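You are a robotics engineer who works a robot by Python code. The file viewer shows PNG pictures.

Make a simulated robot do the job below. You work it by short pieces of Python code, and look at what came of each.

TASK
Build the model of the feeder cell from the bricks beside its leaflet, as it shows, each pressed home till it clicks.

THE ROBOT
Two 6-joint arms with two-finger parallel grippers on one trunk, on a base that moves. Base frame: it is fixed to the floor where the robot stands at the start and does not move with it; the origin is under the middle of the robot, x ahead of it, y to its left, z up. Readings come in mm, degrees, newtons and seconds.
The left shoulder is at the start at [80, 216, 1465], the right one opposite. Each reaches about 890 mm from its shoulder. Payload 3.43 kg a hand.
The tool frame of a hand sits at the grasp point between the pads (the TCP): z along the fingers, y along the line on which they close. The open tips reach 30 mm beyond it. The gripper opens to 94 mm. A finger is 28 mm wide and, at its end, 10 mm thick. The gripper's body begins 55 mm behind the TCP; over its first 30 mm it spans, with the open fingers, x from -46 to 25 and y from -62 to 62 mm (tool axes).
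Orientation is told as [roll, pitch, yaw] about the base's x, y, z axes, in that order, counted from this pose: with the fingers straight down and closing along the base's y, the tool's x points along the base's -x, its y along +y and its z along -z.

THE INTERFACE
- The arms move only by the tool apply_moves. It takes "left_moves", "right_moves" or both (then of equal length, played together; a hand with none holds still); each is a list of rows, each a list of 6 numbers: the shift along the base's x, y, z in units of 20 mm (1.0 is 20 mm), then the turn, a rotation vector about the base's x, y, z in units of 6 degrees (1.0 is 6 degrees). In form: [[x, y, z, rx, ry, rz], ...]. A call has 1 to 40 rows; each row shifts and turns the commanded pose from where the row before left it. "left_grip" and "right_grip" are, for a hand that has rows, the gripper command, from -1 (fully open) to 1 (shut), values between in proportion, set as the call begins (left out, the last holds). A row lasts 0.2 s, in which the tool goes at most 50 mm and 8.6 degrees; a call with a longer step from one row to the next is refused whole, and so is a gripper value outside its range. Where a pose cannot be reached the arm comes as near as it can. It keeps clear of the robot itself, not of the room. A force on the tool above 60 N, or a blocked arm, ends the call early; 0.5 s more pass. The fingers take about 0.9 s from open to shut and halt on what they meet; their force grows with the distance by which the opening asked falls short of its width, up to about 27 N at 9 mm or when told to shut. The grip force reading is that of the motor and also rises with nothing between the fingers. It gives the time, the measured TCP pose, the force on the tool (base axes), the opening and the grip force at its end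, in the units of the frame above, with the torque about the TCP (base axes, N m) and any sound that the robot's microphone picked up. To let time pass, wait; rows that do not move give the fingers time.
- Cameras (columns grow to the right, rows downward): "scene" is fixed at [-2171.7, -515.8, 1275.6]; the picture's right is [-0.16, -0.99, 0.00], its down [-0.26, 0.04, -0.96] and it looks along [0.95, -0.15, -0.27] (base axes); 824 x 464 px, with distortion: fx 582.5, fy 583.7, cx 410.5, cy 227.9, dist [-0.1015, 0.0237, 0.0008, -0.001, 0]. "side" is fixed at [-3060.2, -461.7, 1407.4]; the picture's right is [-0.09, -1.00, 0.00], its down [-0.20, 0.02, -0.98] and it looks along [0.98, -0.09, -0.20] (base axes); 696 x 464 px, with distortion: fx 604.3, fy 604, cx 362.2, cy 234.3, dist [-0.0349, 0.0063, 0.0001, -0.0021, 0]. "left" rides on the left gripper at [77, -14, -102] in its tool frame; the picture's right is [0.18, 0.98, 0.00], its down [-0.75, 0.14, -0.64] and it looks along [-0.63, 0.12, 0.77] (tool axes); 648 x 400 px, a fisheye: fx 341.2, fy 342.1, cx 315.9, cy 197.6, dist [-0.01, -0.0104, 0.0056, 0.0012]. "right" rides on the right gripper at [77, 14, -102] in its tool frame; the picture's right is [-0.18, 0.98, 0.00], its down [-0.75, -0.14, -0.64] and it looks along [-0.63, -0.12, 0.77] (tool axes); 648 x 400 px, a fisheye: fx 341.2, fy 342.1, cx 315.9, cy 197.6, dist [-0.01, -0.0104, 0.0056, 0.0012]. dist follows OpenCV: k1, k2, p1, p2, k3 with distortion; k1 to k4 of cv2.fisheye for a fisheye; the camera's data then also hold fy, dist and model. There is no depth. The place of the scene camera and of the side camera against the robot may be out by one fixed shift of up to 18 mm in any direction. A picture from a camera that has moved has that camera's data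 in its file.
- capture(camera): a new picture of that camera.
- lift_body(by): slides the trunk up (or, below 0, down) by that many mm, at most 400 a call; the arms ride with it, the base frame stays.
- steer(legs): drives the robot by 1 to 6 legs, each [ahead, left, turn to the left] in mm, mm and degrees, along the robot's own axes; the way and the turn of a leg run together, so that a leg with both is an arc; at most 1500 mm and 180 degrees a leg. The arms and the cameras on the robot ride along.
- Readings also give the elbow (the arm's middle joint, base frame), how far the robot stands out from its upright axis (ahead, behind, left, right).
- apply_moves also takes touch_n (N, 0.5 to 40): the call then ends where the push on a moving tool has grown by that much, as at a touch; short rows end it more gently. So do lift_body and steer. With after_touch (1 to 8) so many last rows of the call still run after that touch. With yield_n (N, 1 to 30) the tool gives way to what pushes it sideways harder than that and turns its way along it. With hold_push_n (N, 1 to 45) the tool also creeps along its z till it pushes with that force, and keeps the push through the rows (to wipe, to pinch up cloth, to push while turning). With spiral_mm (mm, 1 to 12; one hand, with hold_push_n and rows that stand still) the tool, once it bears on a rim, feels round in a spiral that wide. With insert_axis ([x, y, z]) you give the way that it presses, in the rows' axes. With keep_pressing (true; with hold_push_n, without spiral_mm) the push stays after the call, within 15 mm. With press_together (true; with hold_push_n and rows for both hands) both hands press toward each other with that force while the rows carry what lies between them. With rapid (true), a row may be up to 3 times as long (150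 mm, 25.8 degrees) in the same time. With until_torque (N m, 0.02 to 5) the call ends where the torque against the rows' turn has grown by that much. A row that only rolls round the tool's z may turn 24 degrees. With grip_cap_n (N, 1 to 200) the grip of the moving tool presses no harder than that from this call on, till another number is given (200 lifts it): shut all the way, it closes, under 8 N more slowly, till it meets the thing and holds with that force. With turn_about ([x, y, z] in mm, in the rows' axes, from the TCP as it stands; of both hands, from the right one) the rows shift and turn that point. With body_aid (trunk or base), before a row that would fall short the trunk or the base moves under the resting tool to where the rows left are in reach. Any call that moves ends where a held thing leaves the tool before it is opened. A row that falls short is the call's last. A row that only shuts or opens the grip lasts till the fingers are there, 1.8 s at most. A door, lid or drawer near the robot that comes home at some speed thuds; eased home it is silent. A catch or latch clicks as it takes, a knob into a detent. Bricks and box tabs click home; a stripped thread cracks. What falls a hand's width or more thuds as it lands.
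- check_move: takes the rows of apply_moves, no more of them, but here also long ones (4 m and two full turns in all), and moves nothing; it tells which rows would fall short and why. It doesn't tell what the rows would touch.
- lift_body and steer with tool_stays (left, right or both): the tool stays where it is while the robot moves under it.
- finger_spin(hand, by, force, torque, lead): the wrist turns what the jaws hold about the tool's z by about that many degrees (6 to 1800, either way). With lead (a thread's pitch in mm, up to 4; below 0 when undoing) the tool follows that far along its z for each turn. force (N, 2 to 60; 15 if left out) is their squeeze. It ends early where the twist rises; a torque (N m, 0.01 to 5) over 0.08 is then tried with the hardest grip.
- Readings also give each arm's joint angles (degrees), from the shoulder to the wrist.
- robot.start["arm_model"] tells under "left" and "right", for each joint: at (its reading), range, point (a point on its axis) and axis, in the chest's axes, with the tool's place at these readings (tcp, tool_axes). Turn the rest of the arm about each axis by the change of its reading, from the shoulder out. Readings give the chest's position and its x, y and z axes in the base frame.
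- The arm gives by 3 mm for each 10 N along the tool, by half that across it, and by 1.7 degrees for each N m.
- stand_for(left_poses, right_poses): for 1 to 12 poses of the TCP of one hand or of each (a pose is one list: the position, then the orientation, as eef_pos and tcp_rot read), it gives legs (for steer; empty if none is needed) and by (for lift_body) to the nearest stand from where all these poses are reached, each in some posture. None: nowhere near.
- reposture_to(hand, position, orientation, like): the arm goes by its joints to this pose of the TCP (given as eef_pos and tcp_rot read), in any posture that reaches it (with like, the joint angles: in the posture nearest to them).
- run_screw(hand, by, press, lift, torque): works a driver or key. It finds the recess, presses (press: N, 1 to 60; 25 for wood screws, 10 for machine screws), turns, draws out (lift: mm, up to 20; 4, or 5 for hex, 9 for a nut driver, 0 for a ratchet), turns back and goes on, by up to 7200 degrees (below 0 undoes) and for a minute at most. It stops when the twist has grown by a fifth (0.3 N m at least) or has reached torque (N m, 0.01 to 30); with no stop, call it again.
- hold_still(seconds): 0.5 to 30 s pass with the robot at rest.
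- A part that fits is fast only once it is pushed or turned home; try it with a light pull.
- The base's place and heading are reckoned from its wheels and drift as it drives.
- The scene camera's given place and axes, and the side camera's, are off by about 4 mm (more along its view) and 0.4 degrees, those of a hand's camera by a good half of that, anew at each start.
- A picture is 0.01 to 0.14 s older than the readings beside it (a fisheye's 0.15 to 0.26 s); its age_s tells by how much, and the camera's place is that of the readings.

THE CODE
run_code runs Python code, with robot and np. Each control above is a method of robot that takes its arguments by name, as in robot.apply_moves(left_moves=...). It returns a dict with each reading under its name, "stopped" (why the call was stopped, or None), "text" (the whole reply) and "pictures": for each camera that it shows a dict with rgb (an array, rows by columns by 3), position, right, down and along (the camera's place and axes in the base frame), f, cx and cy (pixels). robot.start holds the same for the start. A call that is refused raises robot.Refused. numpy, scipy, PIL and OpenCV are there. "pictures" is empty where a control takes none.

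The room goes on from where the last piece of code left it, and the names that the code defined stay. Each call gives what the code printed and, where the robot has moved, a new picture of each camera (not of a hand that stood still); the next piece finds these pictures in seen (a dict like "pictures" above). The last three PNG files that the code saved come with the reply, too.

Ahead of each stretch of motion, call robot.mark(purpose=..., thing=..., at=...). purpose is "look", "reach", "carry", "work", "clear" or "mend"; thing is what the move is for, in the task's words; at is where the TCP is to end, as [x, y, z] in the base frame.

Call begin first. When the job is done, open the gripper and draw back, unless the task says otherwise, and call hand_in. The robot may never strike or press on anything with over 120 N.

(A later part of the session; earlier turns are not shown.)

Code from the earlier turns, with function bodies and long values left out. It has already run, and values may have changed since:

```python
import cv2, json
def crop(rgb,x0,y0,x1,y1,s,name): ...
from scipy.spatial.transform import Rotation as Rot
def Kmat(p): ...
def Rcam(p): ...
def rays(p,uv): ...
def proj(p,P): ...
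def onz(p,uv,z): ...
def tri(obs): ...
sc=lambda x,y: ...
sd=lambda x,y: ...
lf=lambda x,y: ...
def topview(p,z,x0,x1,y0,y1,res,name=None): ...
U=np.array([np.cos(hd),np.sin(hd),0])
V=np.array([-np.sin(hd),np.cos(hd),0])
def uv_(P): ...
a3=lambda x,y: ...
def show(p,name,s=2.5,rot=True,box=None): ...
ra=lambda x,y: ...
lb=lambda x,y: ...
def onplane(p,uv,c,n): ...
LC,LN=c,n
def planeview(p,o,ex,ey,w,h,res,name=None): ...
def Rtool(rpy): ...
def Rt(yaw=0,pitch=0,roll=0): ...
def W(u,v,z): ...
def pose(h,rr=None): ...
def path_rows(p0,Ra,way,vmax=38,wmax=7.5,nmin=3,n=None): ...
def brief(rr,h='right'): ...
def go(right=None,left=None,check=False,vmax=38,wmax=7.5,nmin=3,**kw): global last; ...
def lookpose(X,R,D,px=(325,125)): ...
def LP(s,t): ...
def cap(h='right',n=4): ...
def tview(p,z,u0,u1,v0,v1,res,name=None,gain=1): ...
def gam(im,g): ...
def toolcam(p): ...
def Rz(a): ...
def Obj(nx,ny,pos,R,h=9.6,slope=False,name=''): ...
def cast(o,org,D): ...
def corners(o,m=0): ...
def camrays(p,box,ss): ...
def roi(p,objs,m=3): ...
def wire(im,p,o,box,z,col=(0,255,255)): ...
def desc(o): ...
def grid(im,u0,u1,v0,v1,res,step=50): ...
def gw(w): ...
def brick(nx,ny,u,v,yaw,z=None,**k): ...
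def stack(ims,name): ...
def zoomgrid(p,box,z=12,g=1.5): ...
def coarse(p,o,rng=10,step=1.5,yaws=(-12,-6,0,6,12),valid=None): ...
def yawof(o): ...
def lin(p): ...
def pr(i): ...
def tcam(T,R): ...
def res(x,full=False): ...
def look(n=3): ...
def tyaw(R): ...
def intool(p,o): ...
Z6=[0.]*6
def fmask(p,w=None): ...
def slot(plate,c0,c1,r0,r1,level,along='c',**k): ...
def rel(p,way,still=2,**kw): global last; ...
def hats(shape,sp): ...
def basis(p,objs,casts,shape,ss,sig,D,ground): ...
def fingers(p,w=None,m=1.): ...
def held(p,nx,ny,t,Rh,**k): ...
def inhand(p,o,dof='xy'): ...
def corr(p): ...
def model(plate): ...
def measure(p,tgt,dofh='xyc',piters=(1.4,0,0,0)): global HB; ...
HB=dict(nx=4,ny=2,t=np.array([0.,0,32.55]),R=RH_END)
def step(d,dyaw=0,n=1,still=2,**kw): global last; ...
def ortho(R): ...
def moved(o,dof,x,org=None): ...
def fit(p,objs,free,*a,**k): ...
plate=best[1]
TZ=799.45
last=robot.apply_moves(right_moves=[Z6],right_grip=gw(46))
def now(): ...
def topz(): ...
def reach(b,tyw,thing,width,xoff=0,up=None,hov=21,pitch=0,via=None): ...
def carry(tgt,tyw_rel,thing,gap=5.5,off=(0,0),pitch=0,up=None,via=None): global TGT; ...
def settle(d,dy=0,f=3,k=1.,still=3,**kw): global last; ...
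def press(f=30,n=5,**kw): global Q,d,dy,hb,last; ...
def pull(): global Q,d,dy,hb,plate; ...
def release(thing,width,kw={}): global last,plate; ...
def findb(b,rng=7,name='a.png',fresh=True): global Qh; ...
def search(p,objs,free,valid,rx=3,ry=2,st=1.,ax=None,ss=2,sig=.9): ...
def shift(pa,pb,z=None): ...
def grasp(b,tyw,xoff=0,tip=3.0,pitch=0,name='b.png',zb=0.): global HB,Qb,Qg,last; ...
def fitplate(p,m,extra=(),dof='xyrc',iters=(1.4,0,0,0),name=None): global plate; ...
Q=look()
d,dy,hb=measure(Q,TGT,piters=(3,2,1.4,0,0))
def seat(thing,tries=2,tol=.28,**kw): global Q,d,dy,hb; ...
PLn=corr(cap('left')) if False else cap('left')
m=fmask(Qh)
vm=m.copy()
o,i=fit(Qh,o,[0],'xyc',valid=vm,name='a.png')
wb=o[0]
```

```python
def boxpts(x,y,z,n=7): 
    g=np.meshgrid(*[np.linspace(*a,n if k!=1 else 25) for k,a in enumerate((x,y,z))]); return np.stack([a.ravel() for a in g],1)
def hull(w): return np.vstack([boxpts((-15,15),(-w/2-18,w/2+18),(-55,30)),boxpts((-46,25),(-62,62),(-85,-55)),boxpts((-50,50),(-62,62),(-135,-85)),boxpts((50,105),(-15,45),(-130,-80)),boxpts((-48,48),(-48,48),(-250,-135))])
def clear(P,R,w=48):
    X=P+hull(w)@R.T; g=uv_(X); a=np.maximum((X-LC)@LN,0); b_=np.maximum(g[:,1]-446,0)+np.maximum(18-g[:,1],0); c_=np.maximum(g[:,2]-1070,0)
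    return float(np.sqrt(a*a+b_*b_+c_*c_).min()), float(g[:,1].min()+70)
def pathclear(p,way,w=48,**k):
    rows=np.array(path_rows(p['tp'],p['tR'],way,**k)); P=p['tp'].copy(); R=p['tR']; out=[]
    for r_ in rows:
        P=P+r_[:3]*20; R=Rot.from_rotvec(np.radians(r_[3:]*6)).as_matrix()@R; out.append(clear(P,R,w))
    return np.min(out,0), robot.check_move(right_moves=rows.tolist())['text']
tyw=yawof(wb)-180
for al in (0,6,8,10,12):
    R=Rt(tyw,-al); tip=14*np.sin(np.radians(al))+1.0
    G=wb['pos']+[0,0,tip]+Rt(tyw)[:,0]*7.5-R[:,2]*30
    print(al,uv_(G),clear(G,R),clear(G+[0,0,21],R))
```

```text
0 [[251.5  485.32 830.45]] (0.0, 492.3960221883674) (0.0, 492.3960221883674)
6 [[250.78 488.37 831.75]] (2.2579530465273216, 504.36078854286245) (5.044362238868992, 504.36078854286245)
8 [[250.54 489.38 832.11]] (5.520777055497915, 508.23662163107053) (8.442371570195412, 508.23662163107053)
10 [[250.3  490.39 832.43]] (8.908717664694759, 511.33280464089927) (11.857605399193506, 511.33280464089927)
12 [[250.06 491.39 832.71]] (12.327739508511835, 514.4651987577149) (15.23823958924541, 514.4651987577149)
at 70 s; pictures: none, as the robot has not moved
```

```python
R=Rt(tyw,-10); G=wb['pos']+[0,0,3.6]+Rt(tyw)[:,0]*7-R[:,2]*30; H=G+[0,0,21]+V*2
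p=now()
way=[(p['tp']+[0,0,40],p['tR']),(W(125,400,892),Rt(-42,-5)),(W(160,497,888),Rt(tyw,-10)),(H+[0,0,16],R),(H,R)]
c_=pathclear(p,way,vmax=34); print(c_)
if c_[0][0]>8 and 'every row' in c_[1]:
    release('first white 2x4 brick',26)
    robot.mark(purpose='reach',thing='second white 2x4 brick',at=G.round().tolist())
    rel(now(),way,vmax=34,right_grip=gw(48))
    b=findb(wb,0)
```

```text
(array([ 13.24, 258.26]), 'every row is in reach')
right uvz [108.62 251.92 845.8 ] rpy -0.1 -0.1 -2.2 F [0.5, -0.3, 0.5] M [-0.01, 0.0, 0.0] w 25.7 0.0 stop None ["right joints allow a turn about the tool's z of: [170.0, -170.0]"]
right uvz [250.21 492.42 853.  ] rpy 0.0 -9.9 -76.8 F [-0.6, 0.5, 0.2] M [0.02, 0.03, 0.0] w 48.0 0.1 stop None ["right joints allow a turn about the tool's z of: [60.0, -270.0]"]
rms [3.4] [array([251.59, 477.32])]
brick uvz [251.59 477.32 799.45] yaw 103.06 tilt [0. 0.] | free depth uvz [251.53 477.72 799.97] yaw 103.10 tilt [0. 0.] rms 3.3 tp [249.62 492.12 853.59]
at 75 s; pictures: scene, right, side, a.png
```

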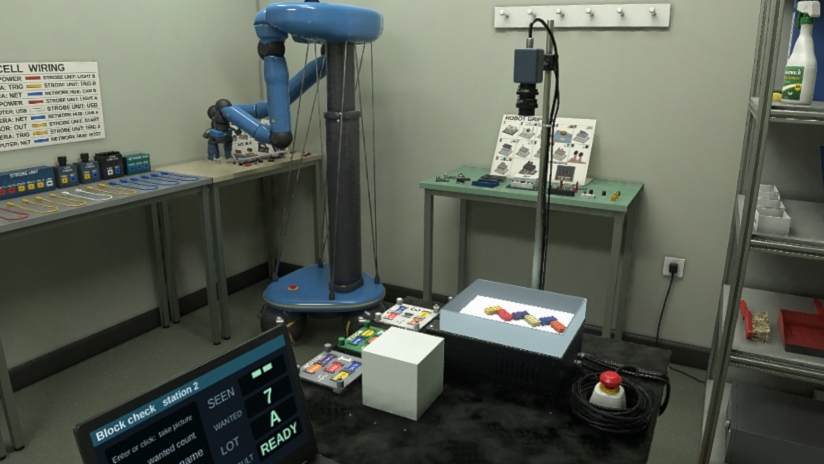

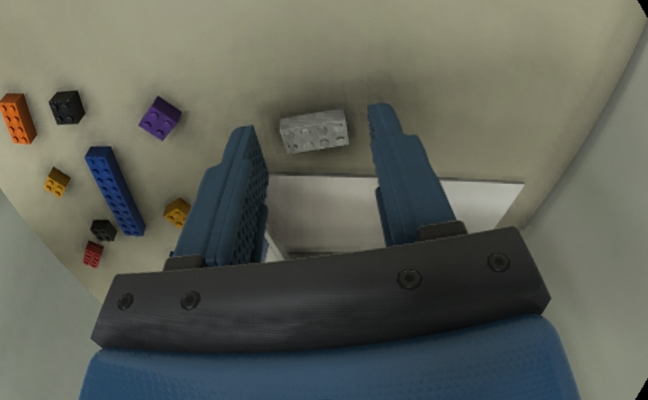

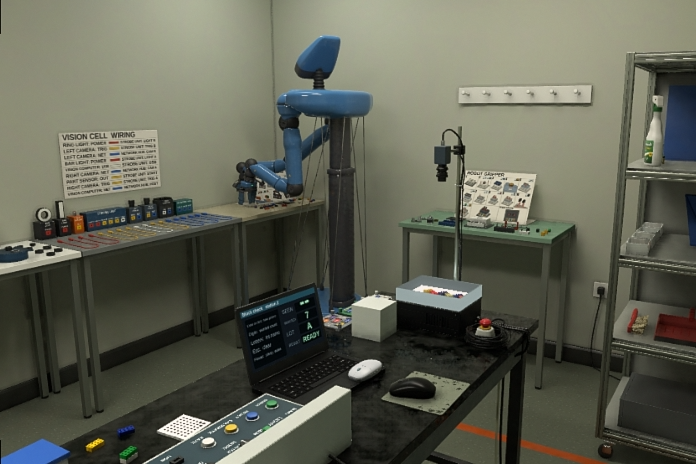

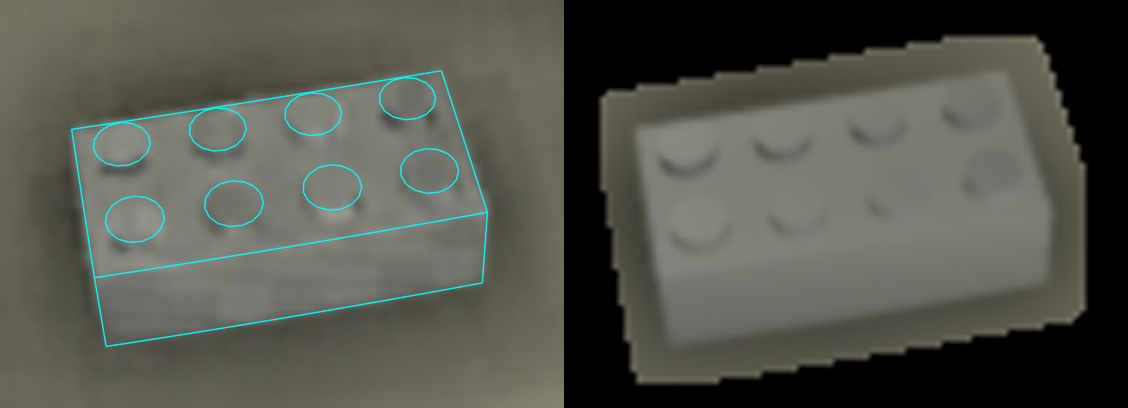

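```python
e=uv_(onz(Qh,[(272,174),(370,176),(523,183)],TZ+1.5)); print(e)
if e[:2,1].max()<448: grasp(b,yawof(b)-180,xoff=-7,tip=3.6,pitch=-10)
```

```text
[[228.71 442.69 800.95]
 [286.47 441.79 800.95]
 [401.63 438.8  800.95]]
right uvz [249.86 489.11 831.7 ] rpy 0.0 -9.9 -76.8 F [-0.7, -0.3, 0.0] M [0.01, 0.0, 0.0] w 48.0 0.0 stop None ["right joints allow a turn about the tool's z of: [60.0, -270.0]"]
before closing [-6.68 -1.2  35.7 ] dyaw 0.03 rms 3.7
right uvz [249.48 488.95 831.2 ] rpy 0.0 -9.9 -76.7 F [-0.2, -0.4, 0.6] M [0.01, -0.02, -0.03] w 30.5 27.3 stop None ["right joints allow a turn about the tool's z of: [60.0, -270.0]"]
heights [31.43 31.75 31.74 32.08] by size 33.23 dz -0.82 expected [-5.62  0.   33.94] in hand [-6.16 -0.1  34.03] dyaw -0.53 sd [0.03 0.04 0.15] rms 3.2
at 77 s; pictures: scene, right, side, b.png
```

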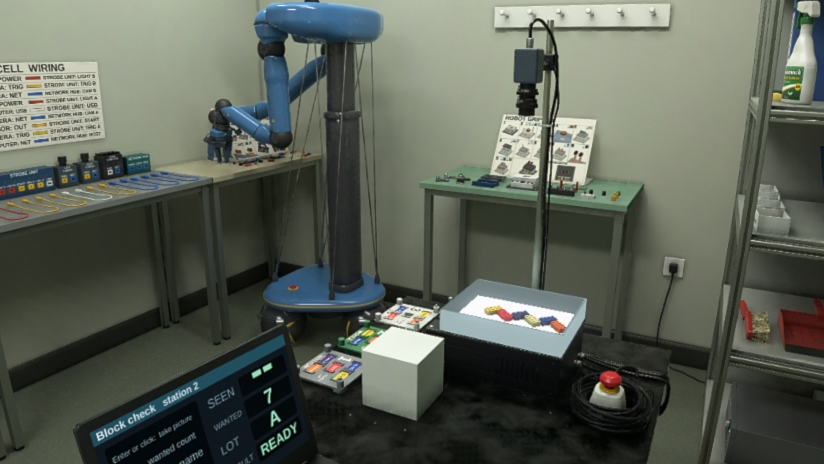

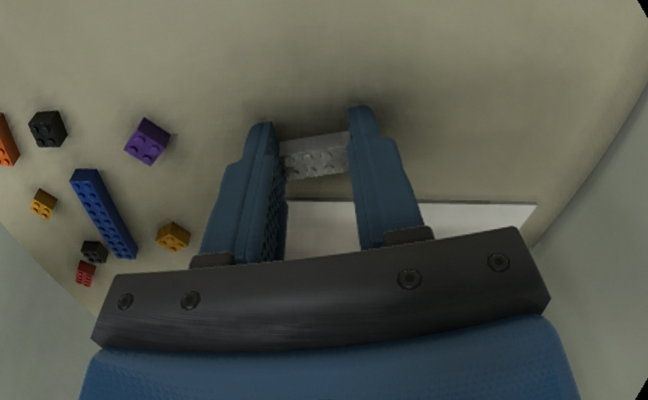

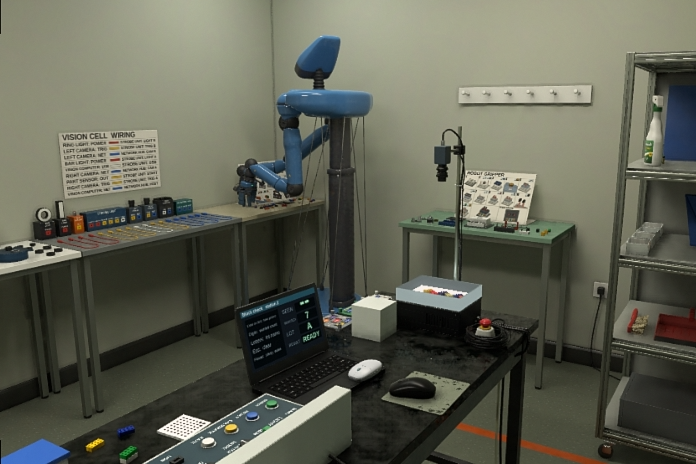

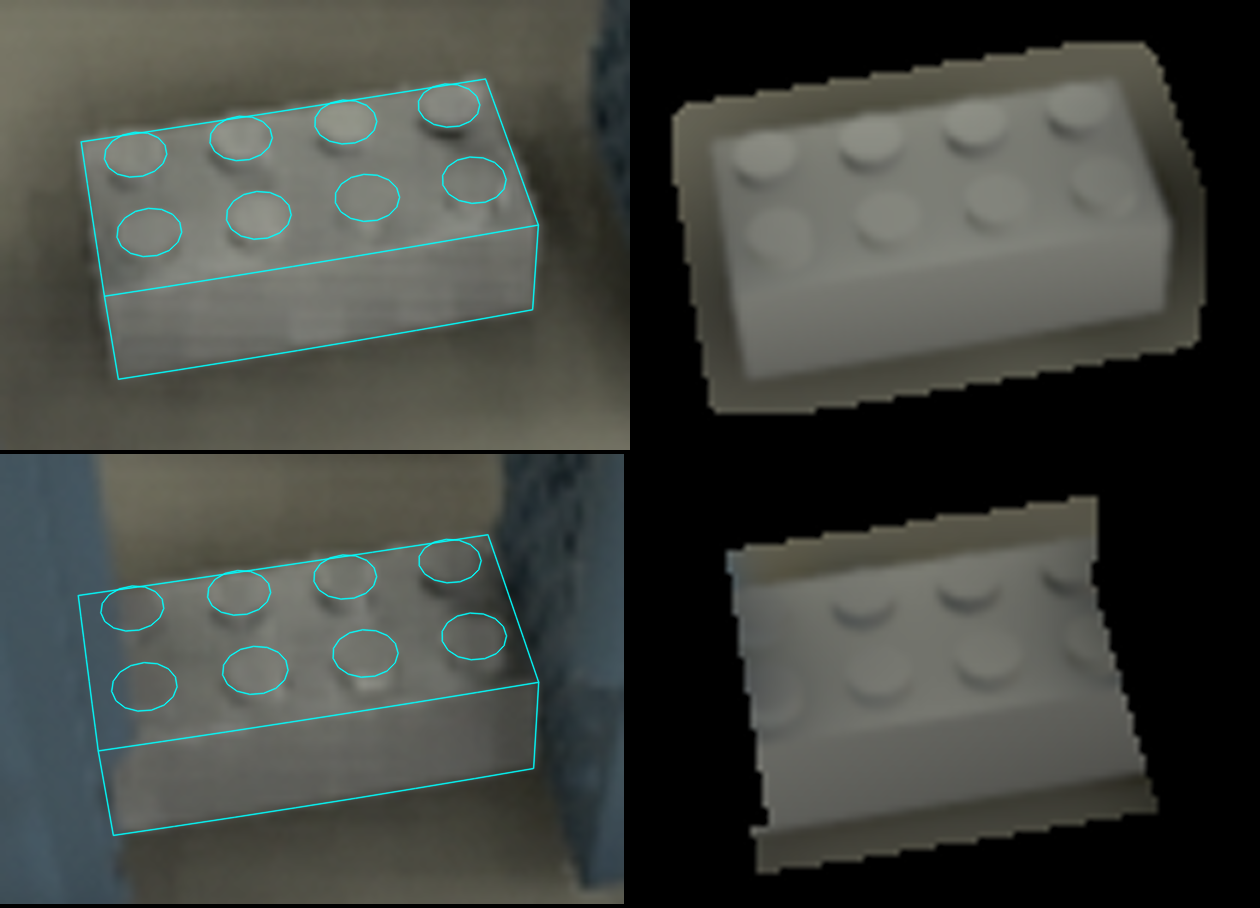

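```python
TGT=(3,5,6,10,1); tg=slot(plate,*TGT); R=Rt(yawof(plate)-90,-10); G=tg['pos']-R@HB['t']; H=G+[0,0,5]+plate['R']@[-3.2,0,0]
p=now()
way=[(p['tp']+[0,0,42]+V*6,p['tR']),(W(150,490,880),Rt(-82,-10)),(H+[0,0,30]+V*6,R),(H,R)]
c_=pathclear(p,way,32,vmax=32); print(c_)
if c_[0][0]>6 and 'every row' in c_[1]:
    robot.mark(purpose='carry',thing='second white 2x4 brick',at=G.round().tolist())
    rel(p,way,vmax=32)
    Q=look(); d,dy,hb=measure(Q,TGT,piters=(3,2,1.4,0,0))
```

```text
(array([  9.91, 315.33]), 'every row is in reach')
right uvz [108.37 282.82 850.1 ] rpy 0.1 -10.1 -92.5 F [0.2, -0.2, 0.1] M [-0.02, -0.04, -0.06] w 30.5 26.6 stop None ["right joints allow a turn about the tool's z of: [70.0, -270.0]"]
plate uvz [131.62 242.44 798.45] yaw -2.60 tilt [0. 0.] last [ 0.01 -0.    0.02  0.01] rms 2.1
held [-6.23 -0.05 34.05] was [-6.16 -0.1  34.03] dyaw -0.5 rms 3.6
to go u 0.14 v -3.01 z -6.94 yaw 0.43
at 80 s; pictures: scene, right, side, a.png
```

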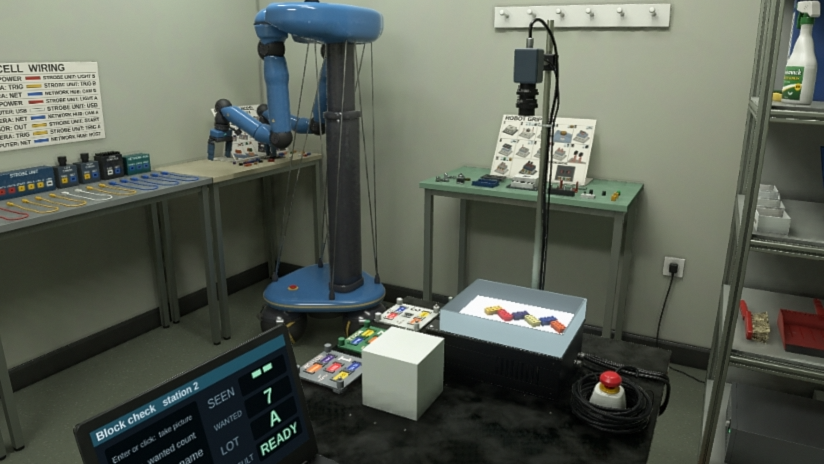

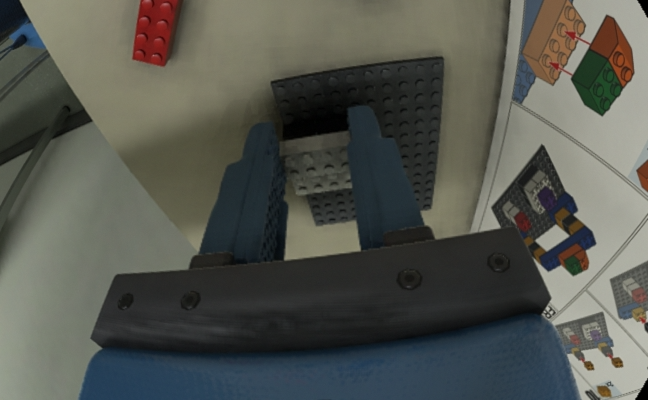

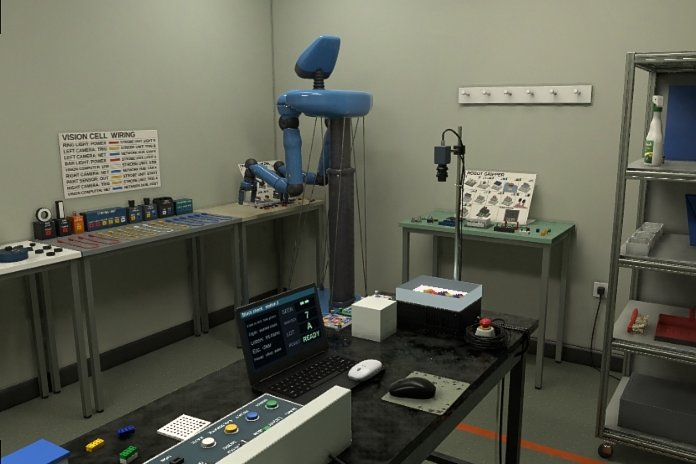

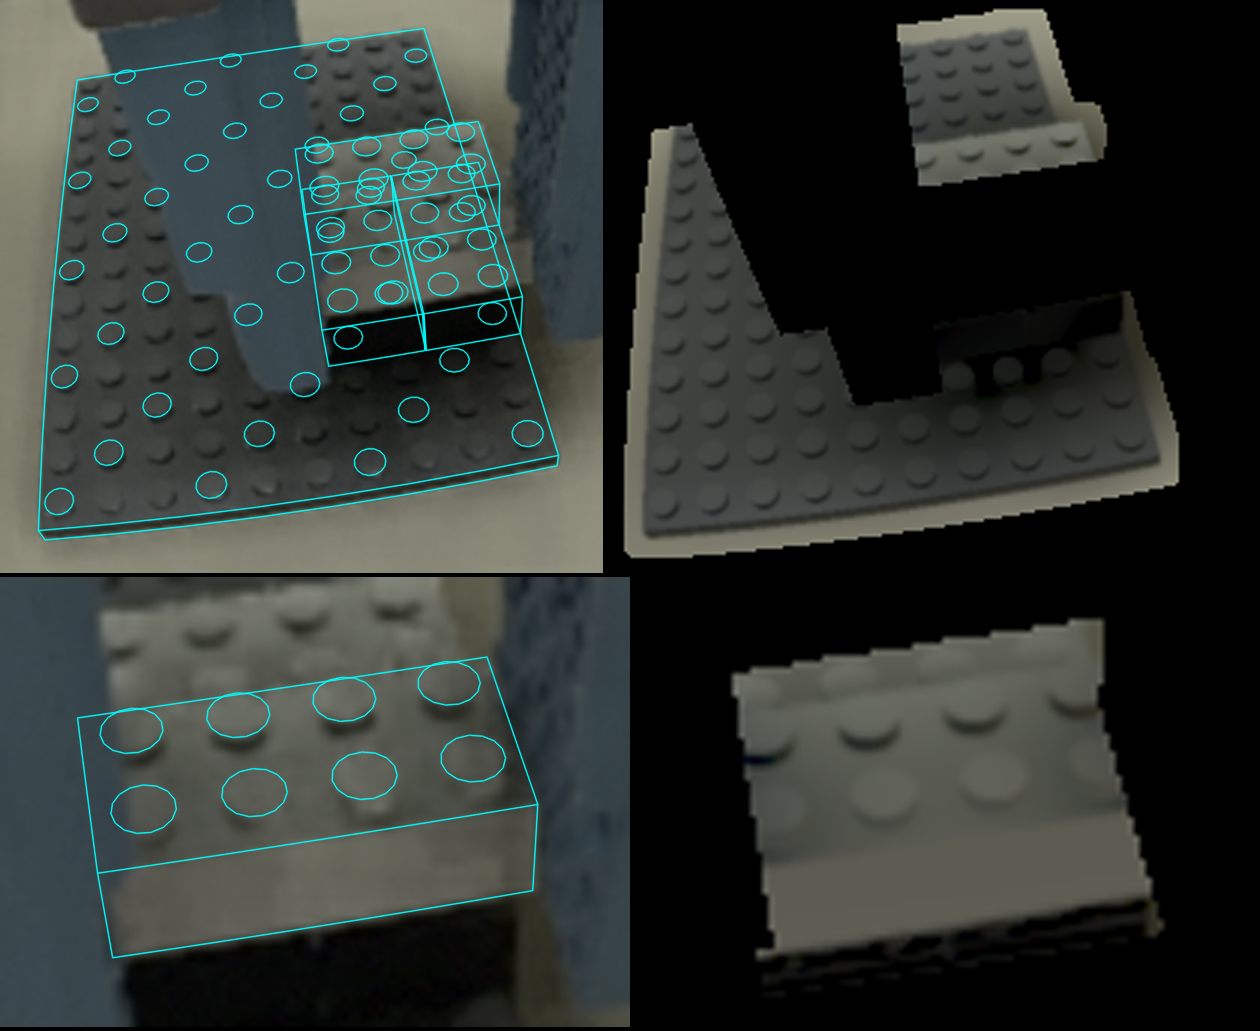

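```python
step([d[0],d[1],d[2]+3.2],dy*.7)
Q=look(); d,dy,hb=measure(Q,TGT,piters=(2,1.4,0,0))
VD=dict(insert_axis=[0,0,-1])
print(seat('second white 2x4 brick',1,**VD))
```

```text
right uvz [108.94 281.11 847.  ] rpy 0.1 -10.0 -92.4 F [0.7, 0.8, 0.1] M [0.03, 0.03, 0.05] w 30.5 26.5 stop None ["right joints allow a turn about the tool's z of: [70.0, -260.0]"]
plate uvz [132.21 243.28 800.87] yaw -2.30 tilt [0. 0.] last [ 0.07 -0.07 -0.28  0.01] rms 3.5
held [-6.21 -0.1  34.04] was [-6.16 -0.1  34.03] dyaw -0.35 rms 3.6
to go u 0.03 v 0.77 z -2.26 yaw 0.43
right uvz [109.05 281.45 845.4 ] rpy 0.0 -10.1 -91.9 F [0.8, -0.2, 3.3] M [-0.06, 0.0, -0.02] w 30.5 27.0 stop None ["right joints allow a turn about the tool's z of: [70.0, -260.0]"]
plate uvz [130.75 241.87 799.27] yaw -2.31 tilt [0. 0.] last [ 0.01 -0.01  0.02  0.01] rms 2.3
held [-6.18 -0.08 34.04] was [-6.16 -0.1  34.03] dyaw -0.4 rms 3.4
to go u 0.36 v -1.01 z -1.94 yaw -0.08
False
at 82 s; pictures: scene, right, side, a.png
```

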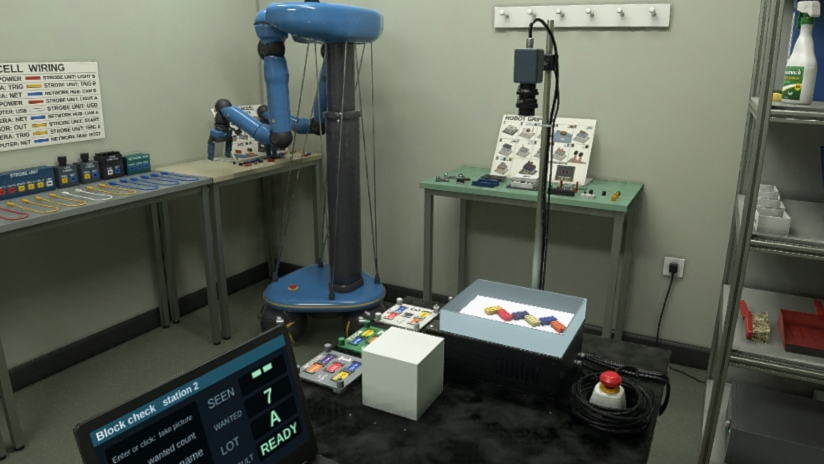

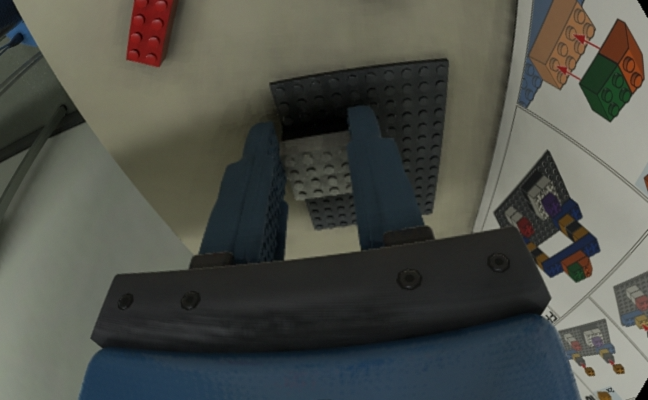

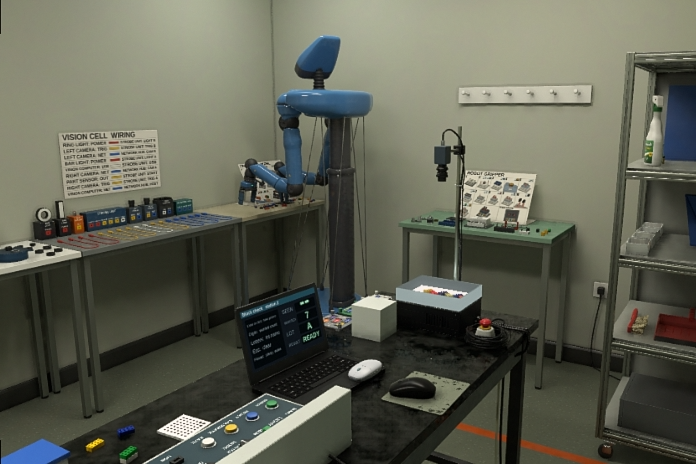

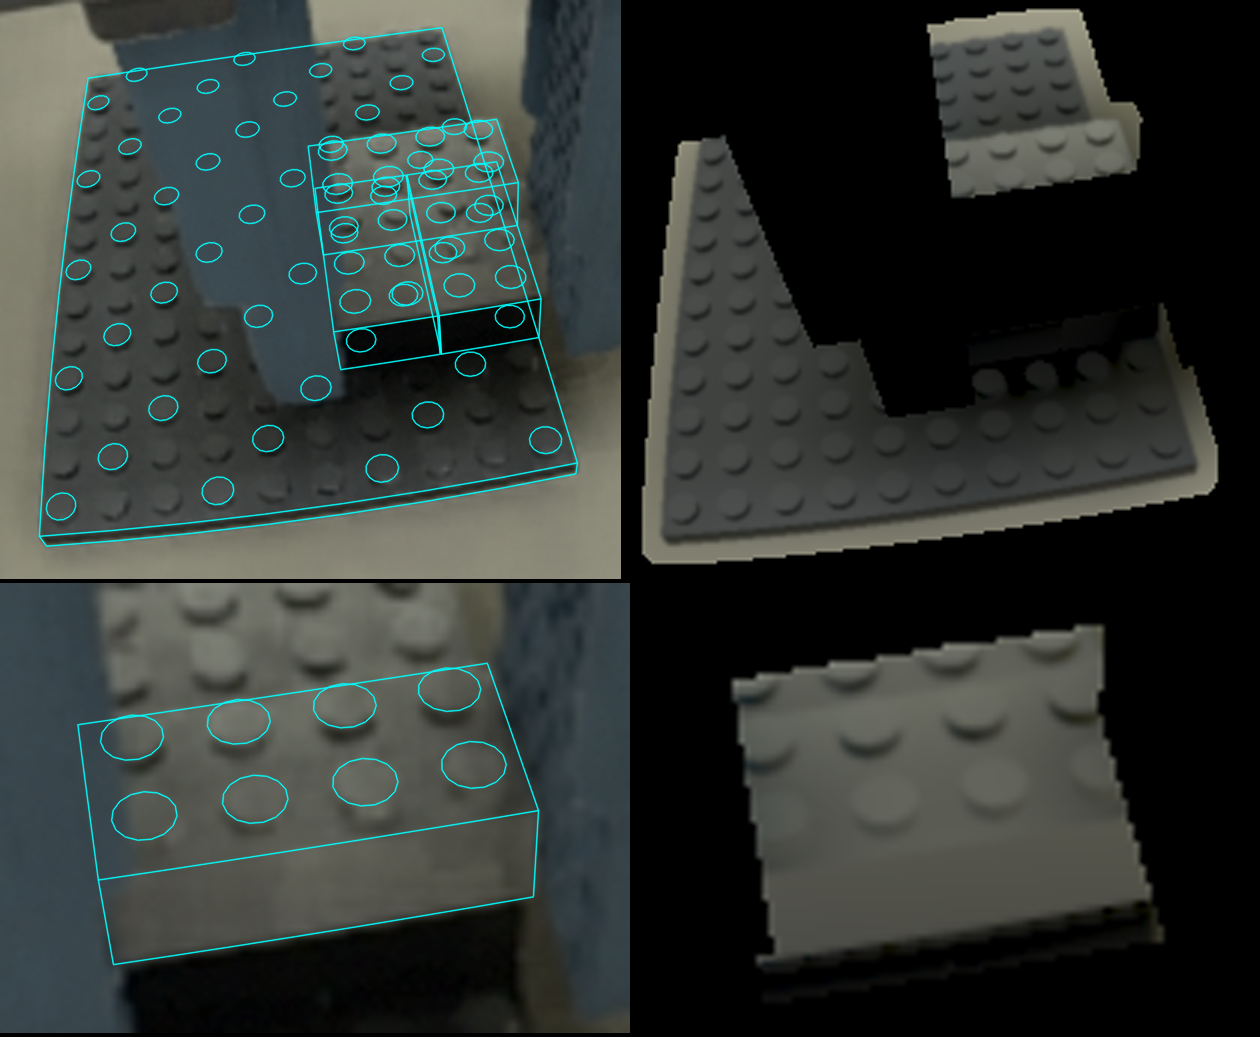

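```python
def look(n=3):
    p=cap('right',n); q=corr(p); e=(pose('right')[0]-q['tp'])/2
    if np.abs(e).max()<2.5: p['position']=p['position']+e
    p=corr(p); p['w']=last['right_gripper_width']; return p
RMS_OK=2.7
def fitplate(p,m,extra=(),dof='xyrc',iters=(1.4,0,0,0),name=None):
    global plate
    ex_=[dict(e,mask=True) for e in extra]; best=None; z0=plate['pos'][2]
    z0=z0 if z0>TZ+1.9 else (z0+TZ)/2
    for k,off in enumerate(([0,0,0],[0,0,-2],[0,0,2],2*U,-2*U,2*V,-2*V)):
        ms=model(dict(plate,pos=np.r_[plate['pos'][:2],z0]+off)); fr=list(range(len(ms)))
        o,i=fit(p,ms+ex_,fr,dof,valid=m,iters=(2.5,1.8,1.2,0,0),ss=2,name=name,zoom=3)
        for _ in range(3):
            if np.abs(i['last']).max()<.05: break
            o,i=fit(p,o,fr,dof,valid=m,iters=(0,0),ss=2,name=name,zoom=3)
        if best is None or i['rms']<best[1]['rms']: best=(o,i)
        if (i['rms']<RMS_OK and np.abs(i['last']).max()<.06) or (k>=2 and abs(i['rms']-best[1]['rms'])<.05 and best[1] is not i): break
    o,i=best; plate=o[0]; print('plate',desc(plate),'last',i['last'],'rms %.1f'%i['rms'],'tries',k+1); return i
print(seat('second white 2x4 brick',1,**VD))
```

```text
right uvz [109.3  281.13 845.4 ] rpy 0.0 -10.1 -91.9 F [-1.0, 0.8, 2.1] M [-0.02, 0.02, -0.04] w 30.5 27.8 stop None ["right joints allow a turn about the tool's z of: [70.0, -260.0]"]
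plate uvz [131.37 242.65 798.8 ] yaw -2.34 tilt [0. 0.] last [ 0.01  0.   -0.02  0.  ] rms 2.3 tries 1
held [-6.19 -0.09 34.04] was [-6.16 -0.1  34.03] dyaw -0.4 rms 3.4
to go u 0.13 v -0.70 z -1.89 yaw -0.12
False
at 84 s; pictures: scene, side, a.png
```

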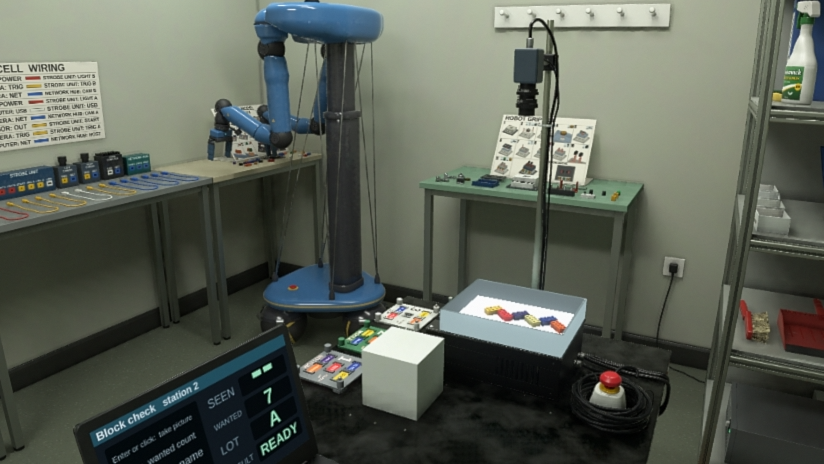

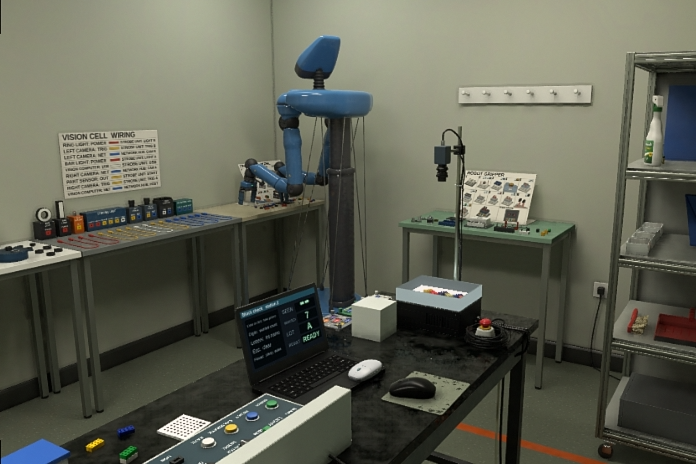

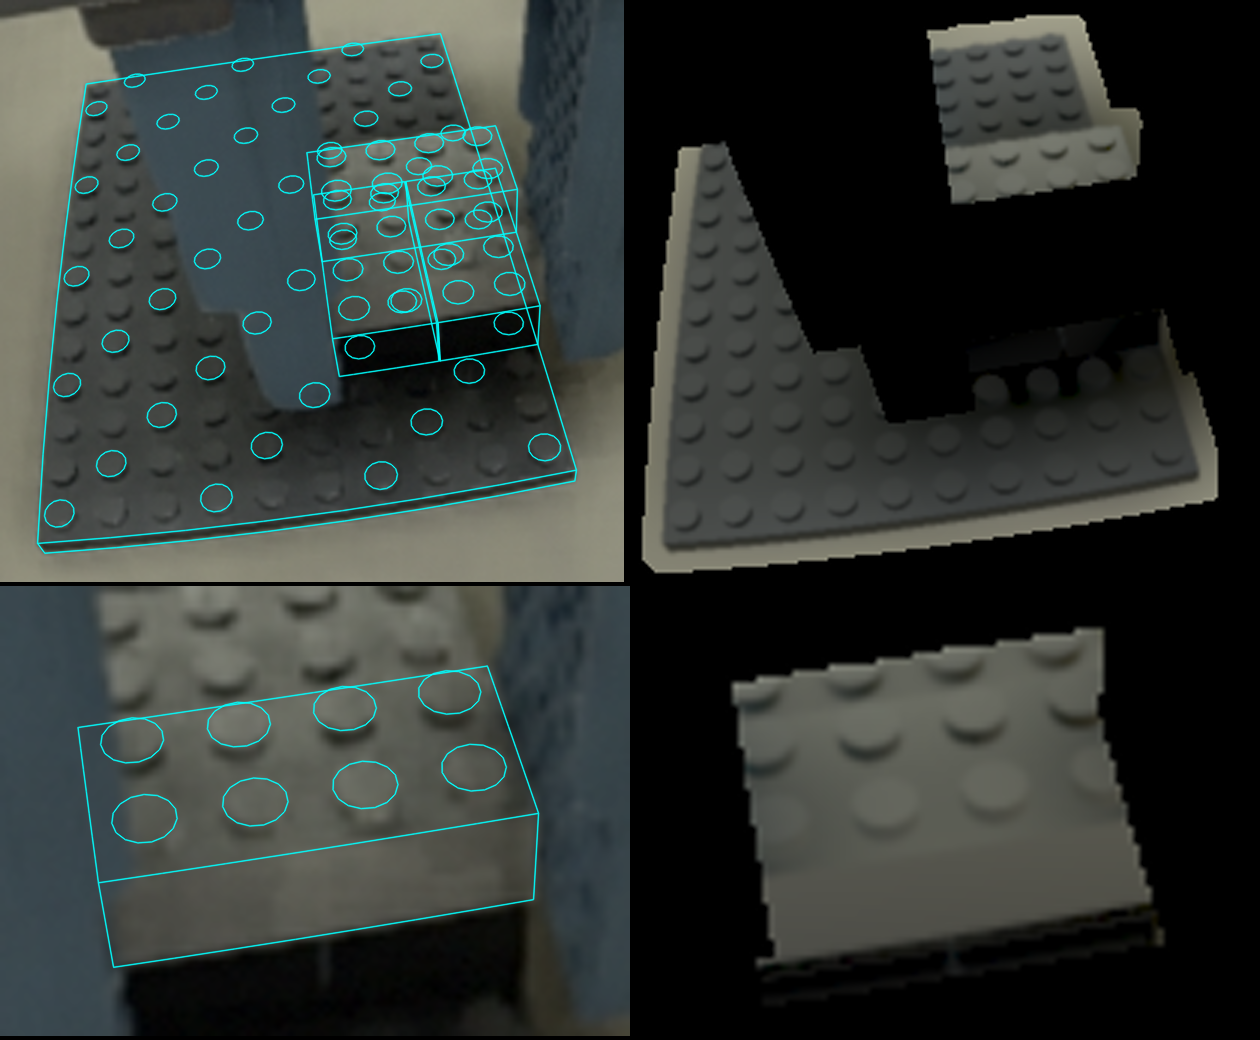

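```python
d=d*1.5
ok=seat('second white 2x4 brick',1,**VD); print(ok)
```

```text
right uvz [109.31 280.13 846.5 ] rpy 0.0 -10.1 -91.9 F [-0.7, -0.3, 2.4] M [0.02, 0.0, 0.01] w 30.5 27.5 stop None ["right joints allow a turn about the tool's z of: [70.0, -260.0]"]
plate uvz [132.32 242.71 800.25] yaw -2.22 tilt [0. 0.] last [ 0.01 -0.    0.01  0.01] rms 2.1 tries 1
held [-6.19 -0.1  34.04] was [-6.16 -0.1  34.03] dyaw -0.42 rms 3.4
to go u 0.14 v -0.07 z -1.54 yaw 0.08
True
at 85 s; pictures: scene, side, a.png
```

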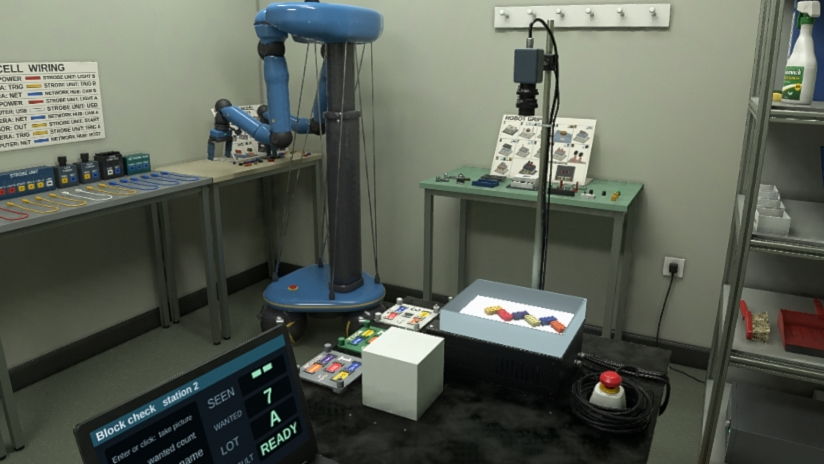

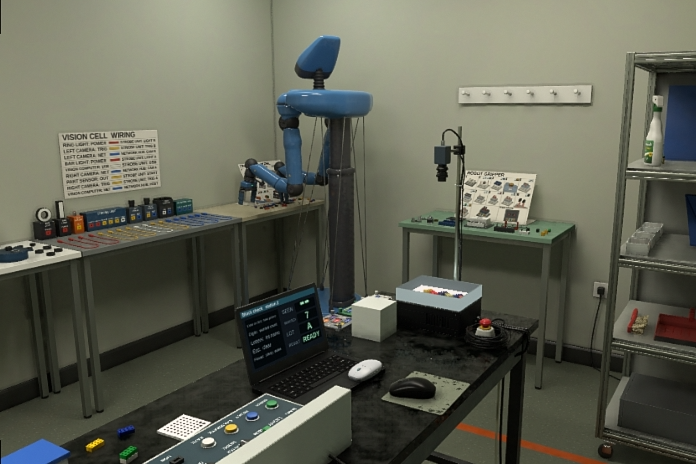

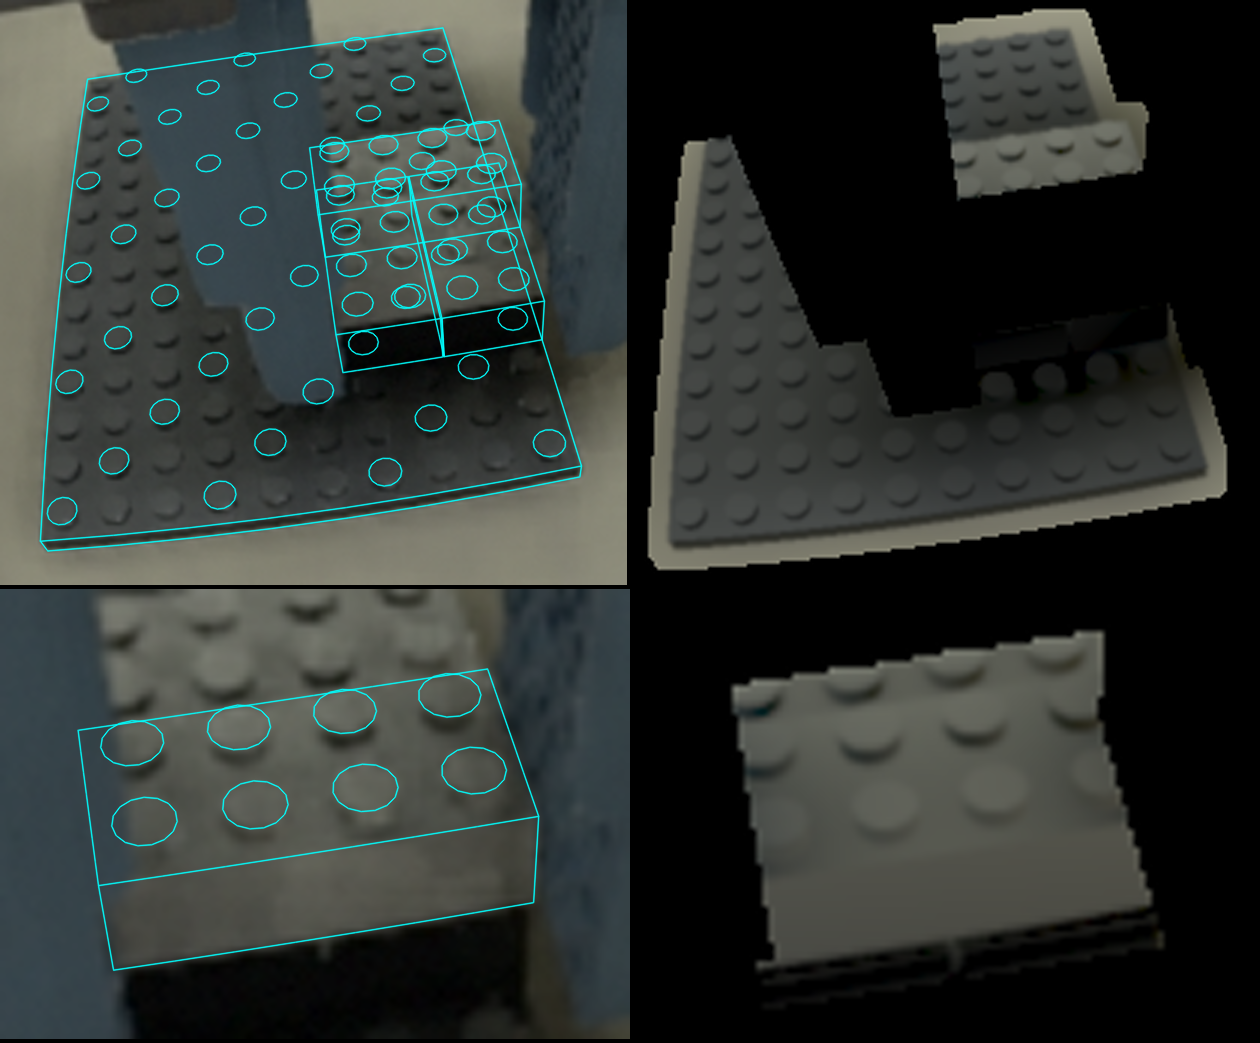

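```python
press(26,**VD)
```

```text
right uvz [109.29 280.49 846.  ] rpy 0.2 -10.7 -92.0 F [-2.7, -3.5, 25.5] M [-0.33, -0.13, -0.01] w 30.5 26.6 stop None ["right joints allow a turn about the tool's z of: [70.0, -260.0]"]
right uvz [110.25 280.23 846.7 ] rpy 0.1 -10.1 -92.0 F [-0.5, 0.8, 0.2] M [0.01, -0.05, 0.0] w 30.5 27.3 stop None ["right joints allow a turn about the tool's z of: [70.0, -260.0]"]
plate uvz [133.   242.54 800.5 ] yaw -2.15 tilt [0. 0.] last [0.01 0.   0.03 0.01] rms 2.3 tries 1
held [-6.2  -0.08 34.04] was [-6.16 -0.1  34.03] dyaw -0.4 rms 3.4
to go u 0.09 v -0.07 z -1.26 yaw 0.13
no click
at 87 s; pictures: scene, side, a.png
```

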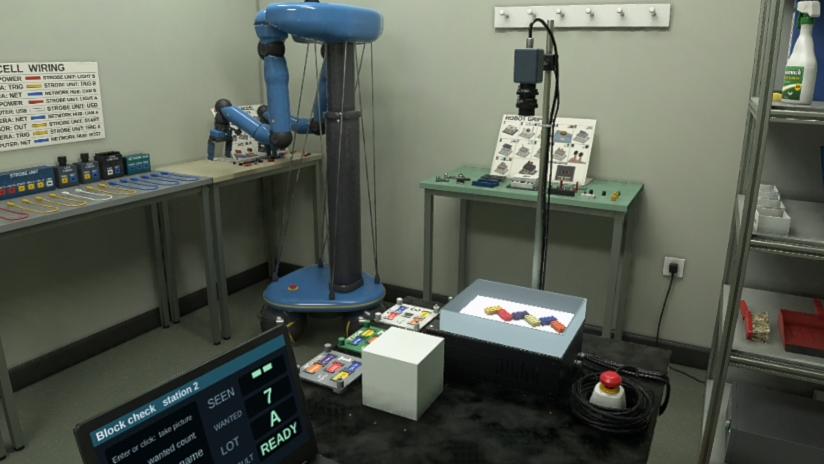

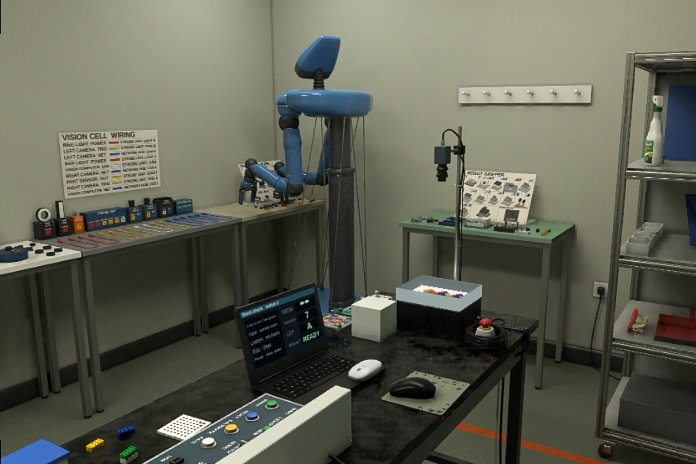

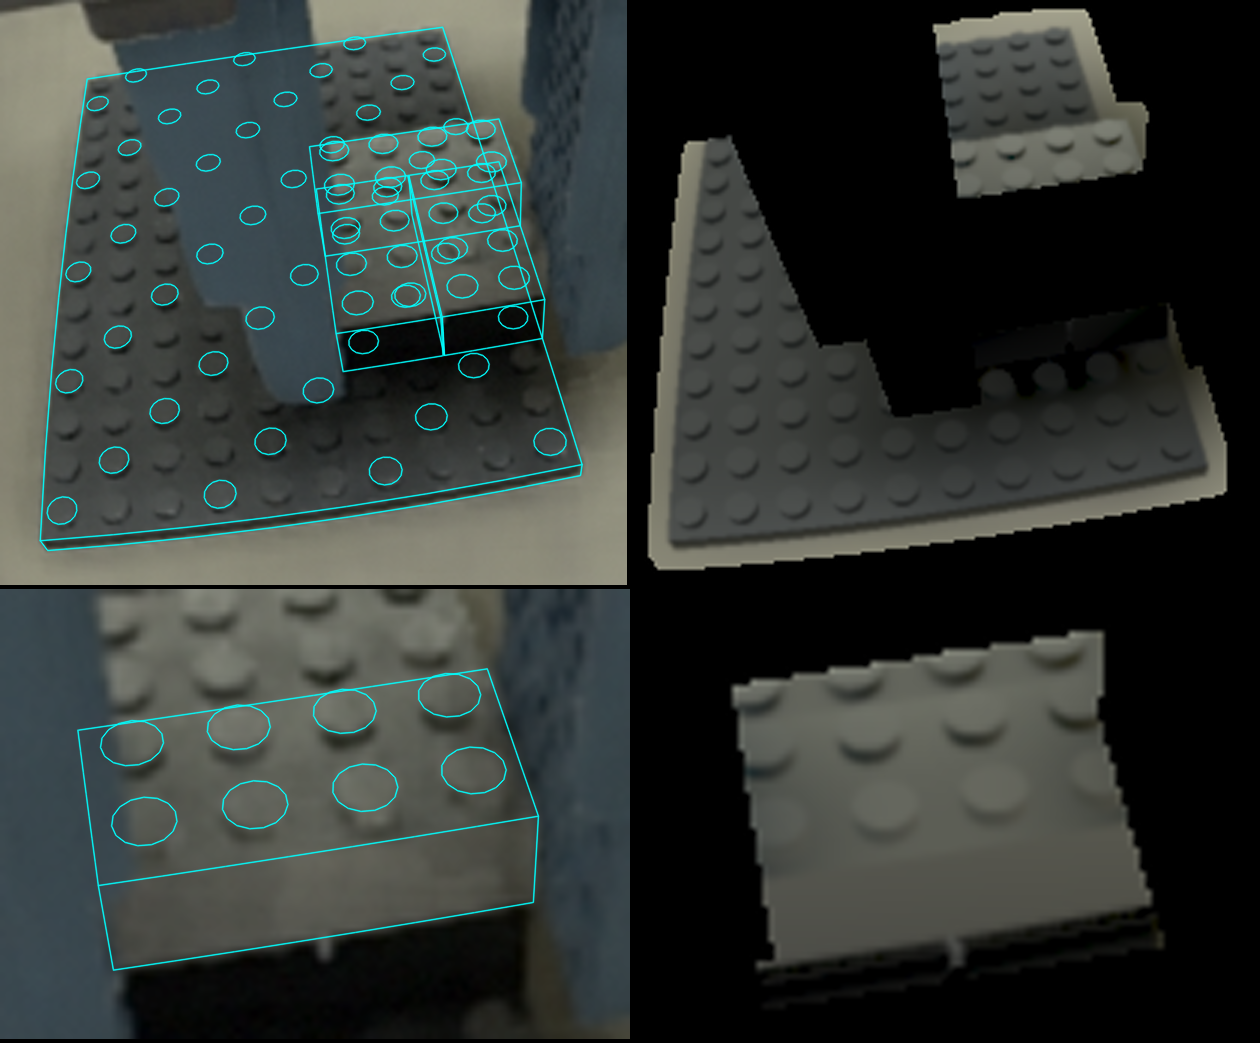

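```python
def press(f=30,n=5,lean=0,**kw):
    """lean: degrees the hand is turned about its closing line, about the brick, against its give under the load"""
    global last,Q,d,dy,hb
    ax=Q['tR'][:,1]*lean/6; ta=dict(turn_about=(Q['tR']@HB['t']).tolist()) if lean else {}
    r1=[[0,0,0]+(ax/2).tolist()]*2; r2=[[0,0,0]+(-ax/2).tolist()]*2
    last=robot.apply_moves(right_moves=r1+[Z6]*(n-2),hold_push_n=f,**kw,**ta); brief(last); ok='click' in last['text']
    last=robot.apply_moves(right_moves=r2+[Z6]*2,hold_push_n=1.5,**kw,**ta); brief(last); ok=ok or 'click' in last['text']
    Q=look(); d,dy,hb=measure(Q,TGT); print('CLICK' if ok else 'no click'); return ok
press(33,6,lean=.6,**VD)
```

```text
right uvz [110.05 279.18 844.4 ] rpy 0.8 -10.4 -92.2 F [-0.5, -3.7, 34.3] M [-0.39, -0.18, -0.02] w 30.5 26.8 stop None ["right joints allow a turn about the tool's z of: [70.0, -260.0]", 'heard: click']
right uvz [110.31 279.01 844.7 ] rpy 0.4 -9.8 -92.1 F [-0.1, 0.3, 3.0] M [0.13, -0.15, 0.0] w 30.5 27.2 stop None ["right joints allow a turn about the tool's z of: [70.0, -260.0]"]
plate uvz [133.11 242.03 799.82] yaw -2.11 tilt [0. 0.] last [ 0.01 -0.    0.01  0.  ] rms 2.1 tries 1
held [-6.44  0.01 34.09] was [-6.16 -0.1  34.03] dyaw 0.03 rms 3.6
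to go u -0.13 v 0.19 z 0.03 yaw -0.18
CLICK
at 90 s; pictures: scene, side, a.png
```

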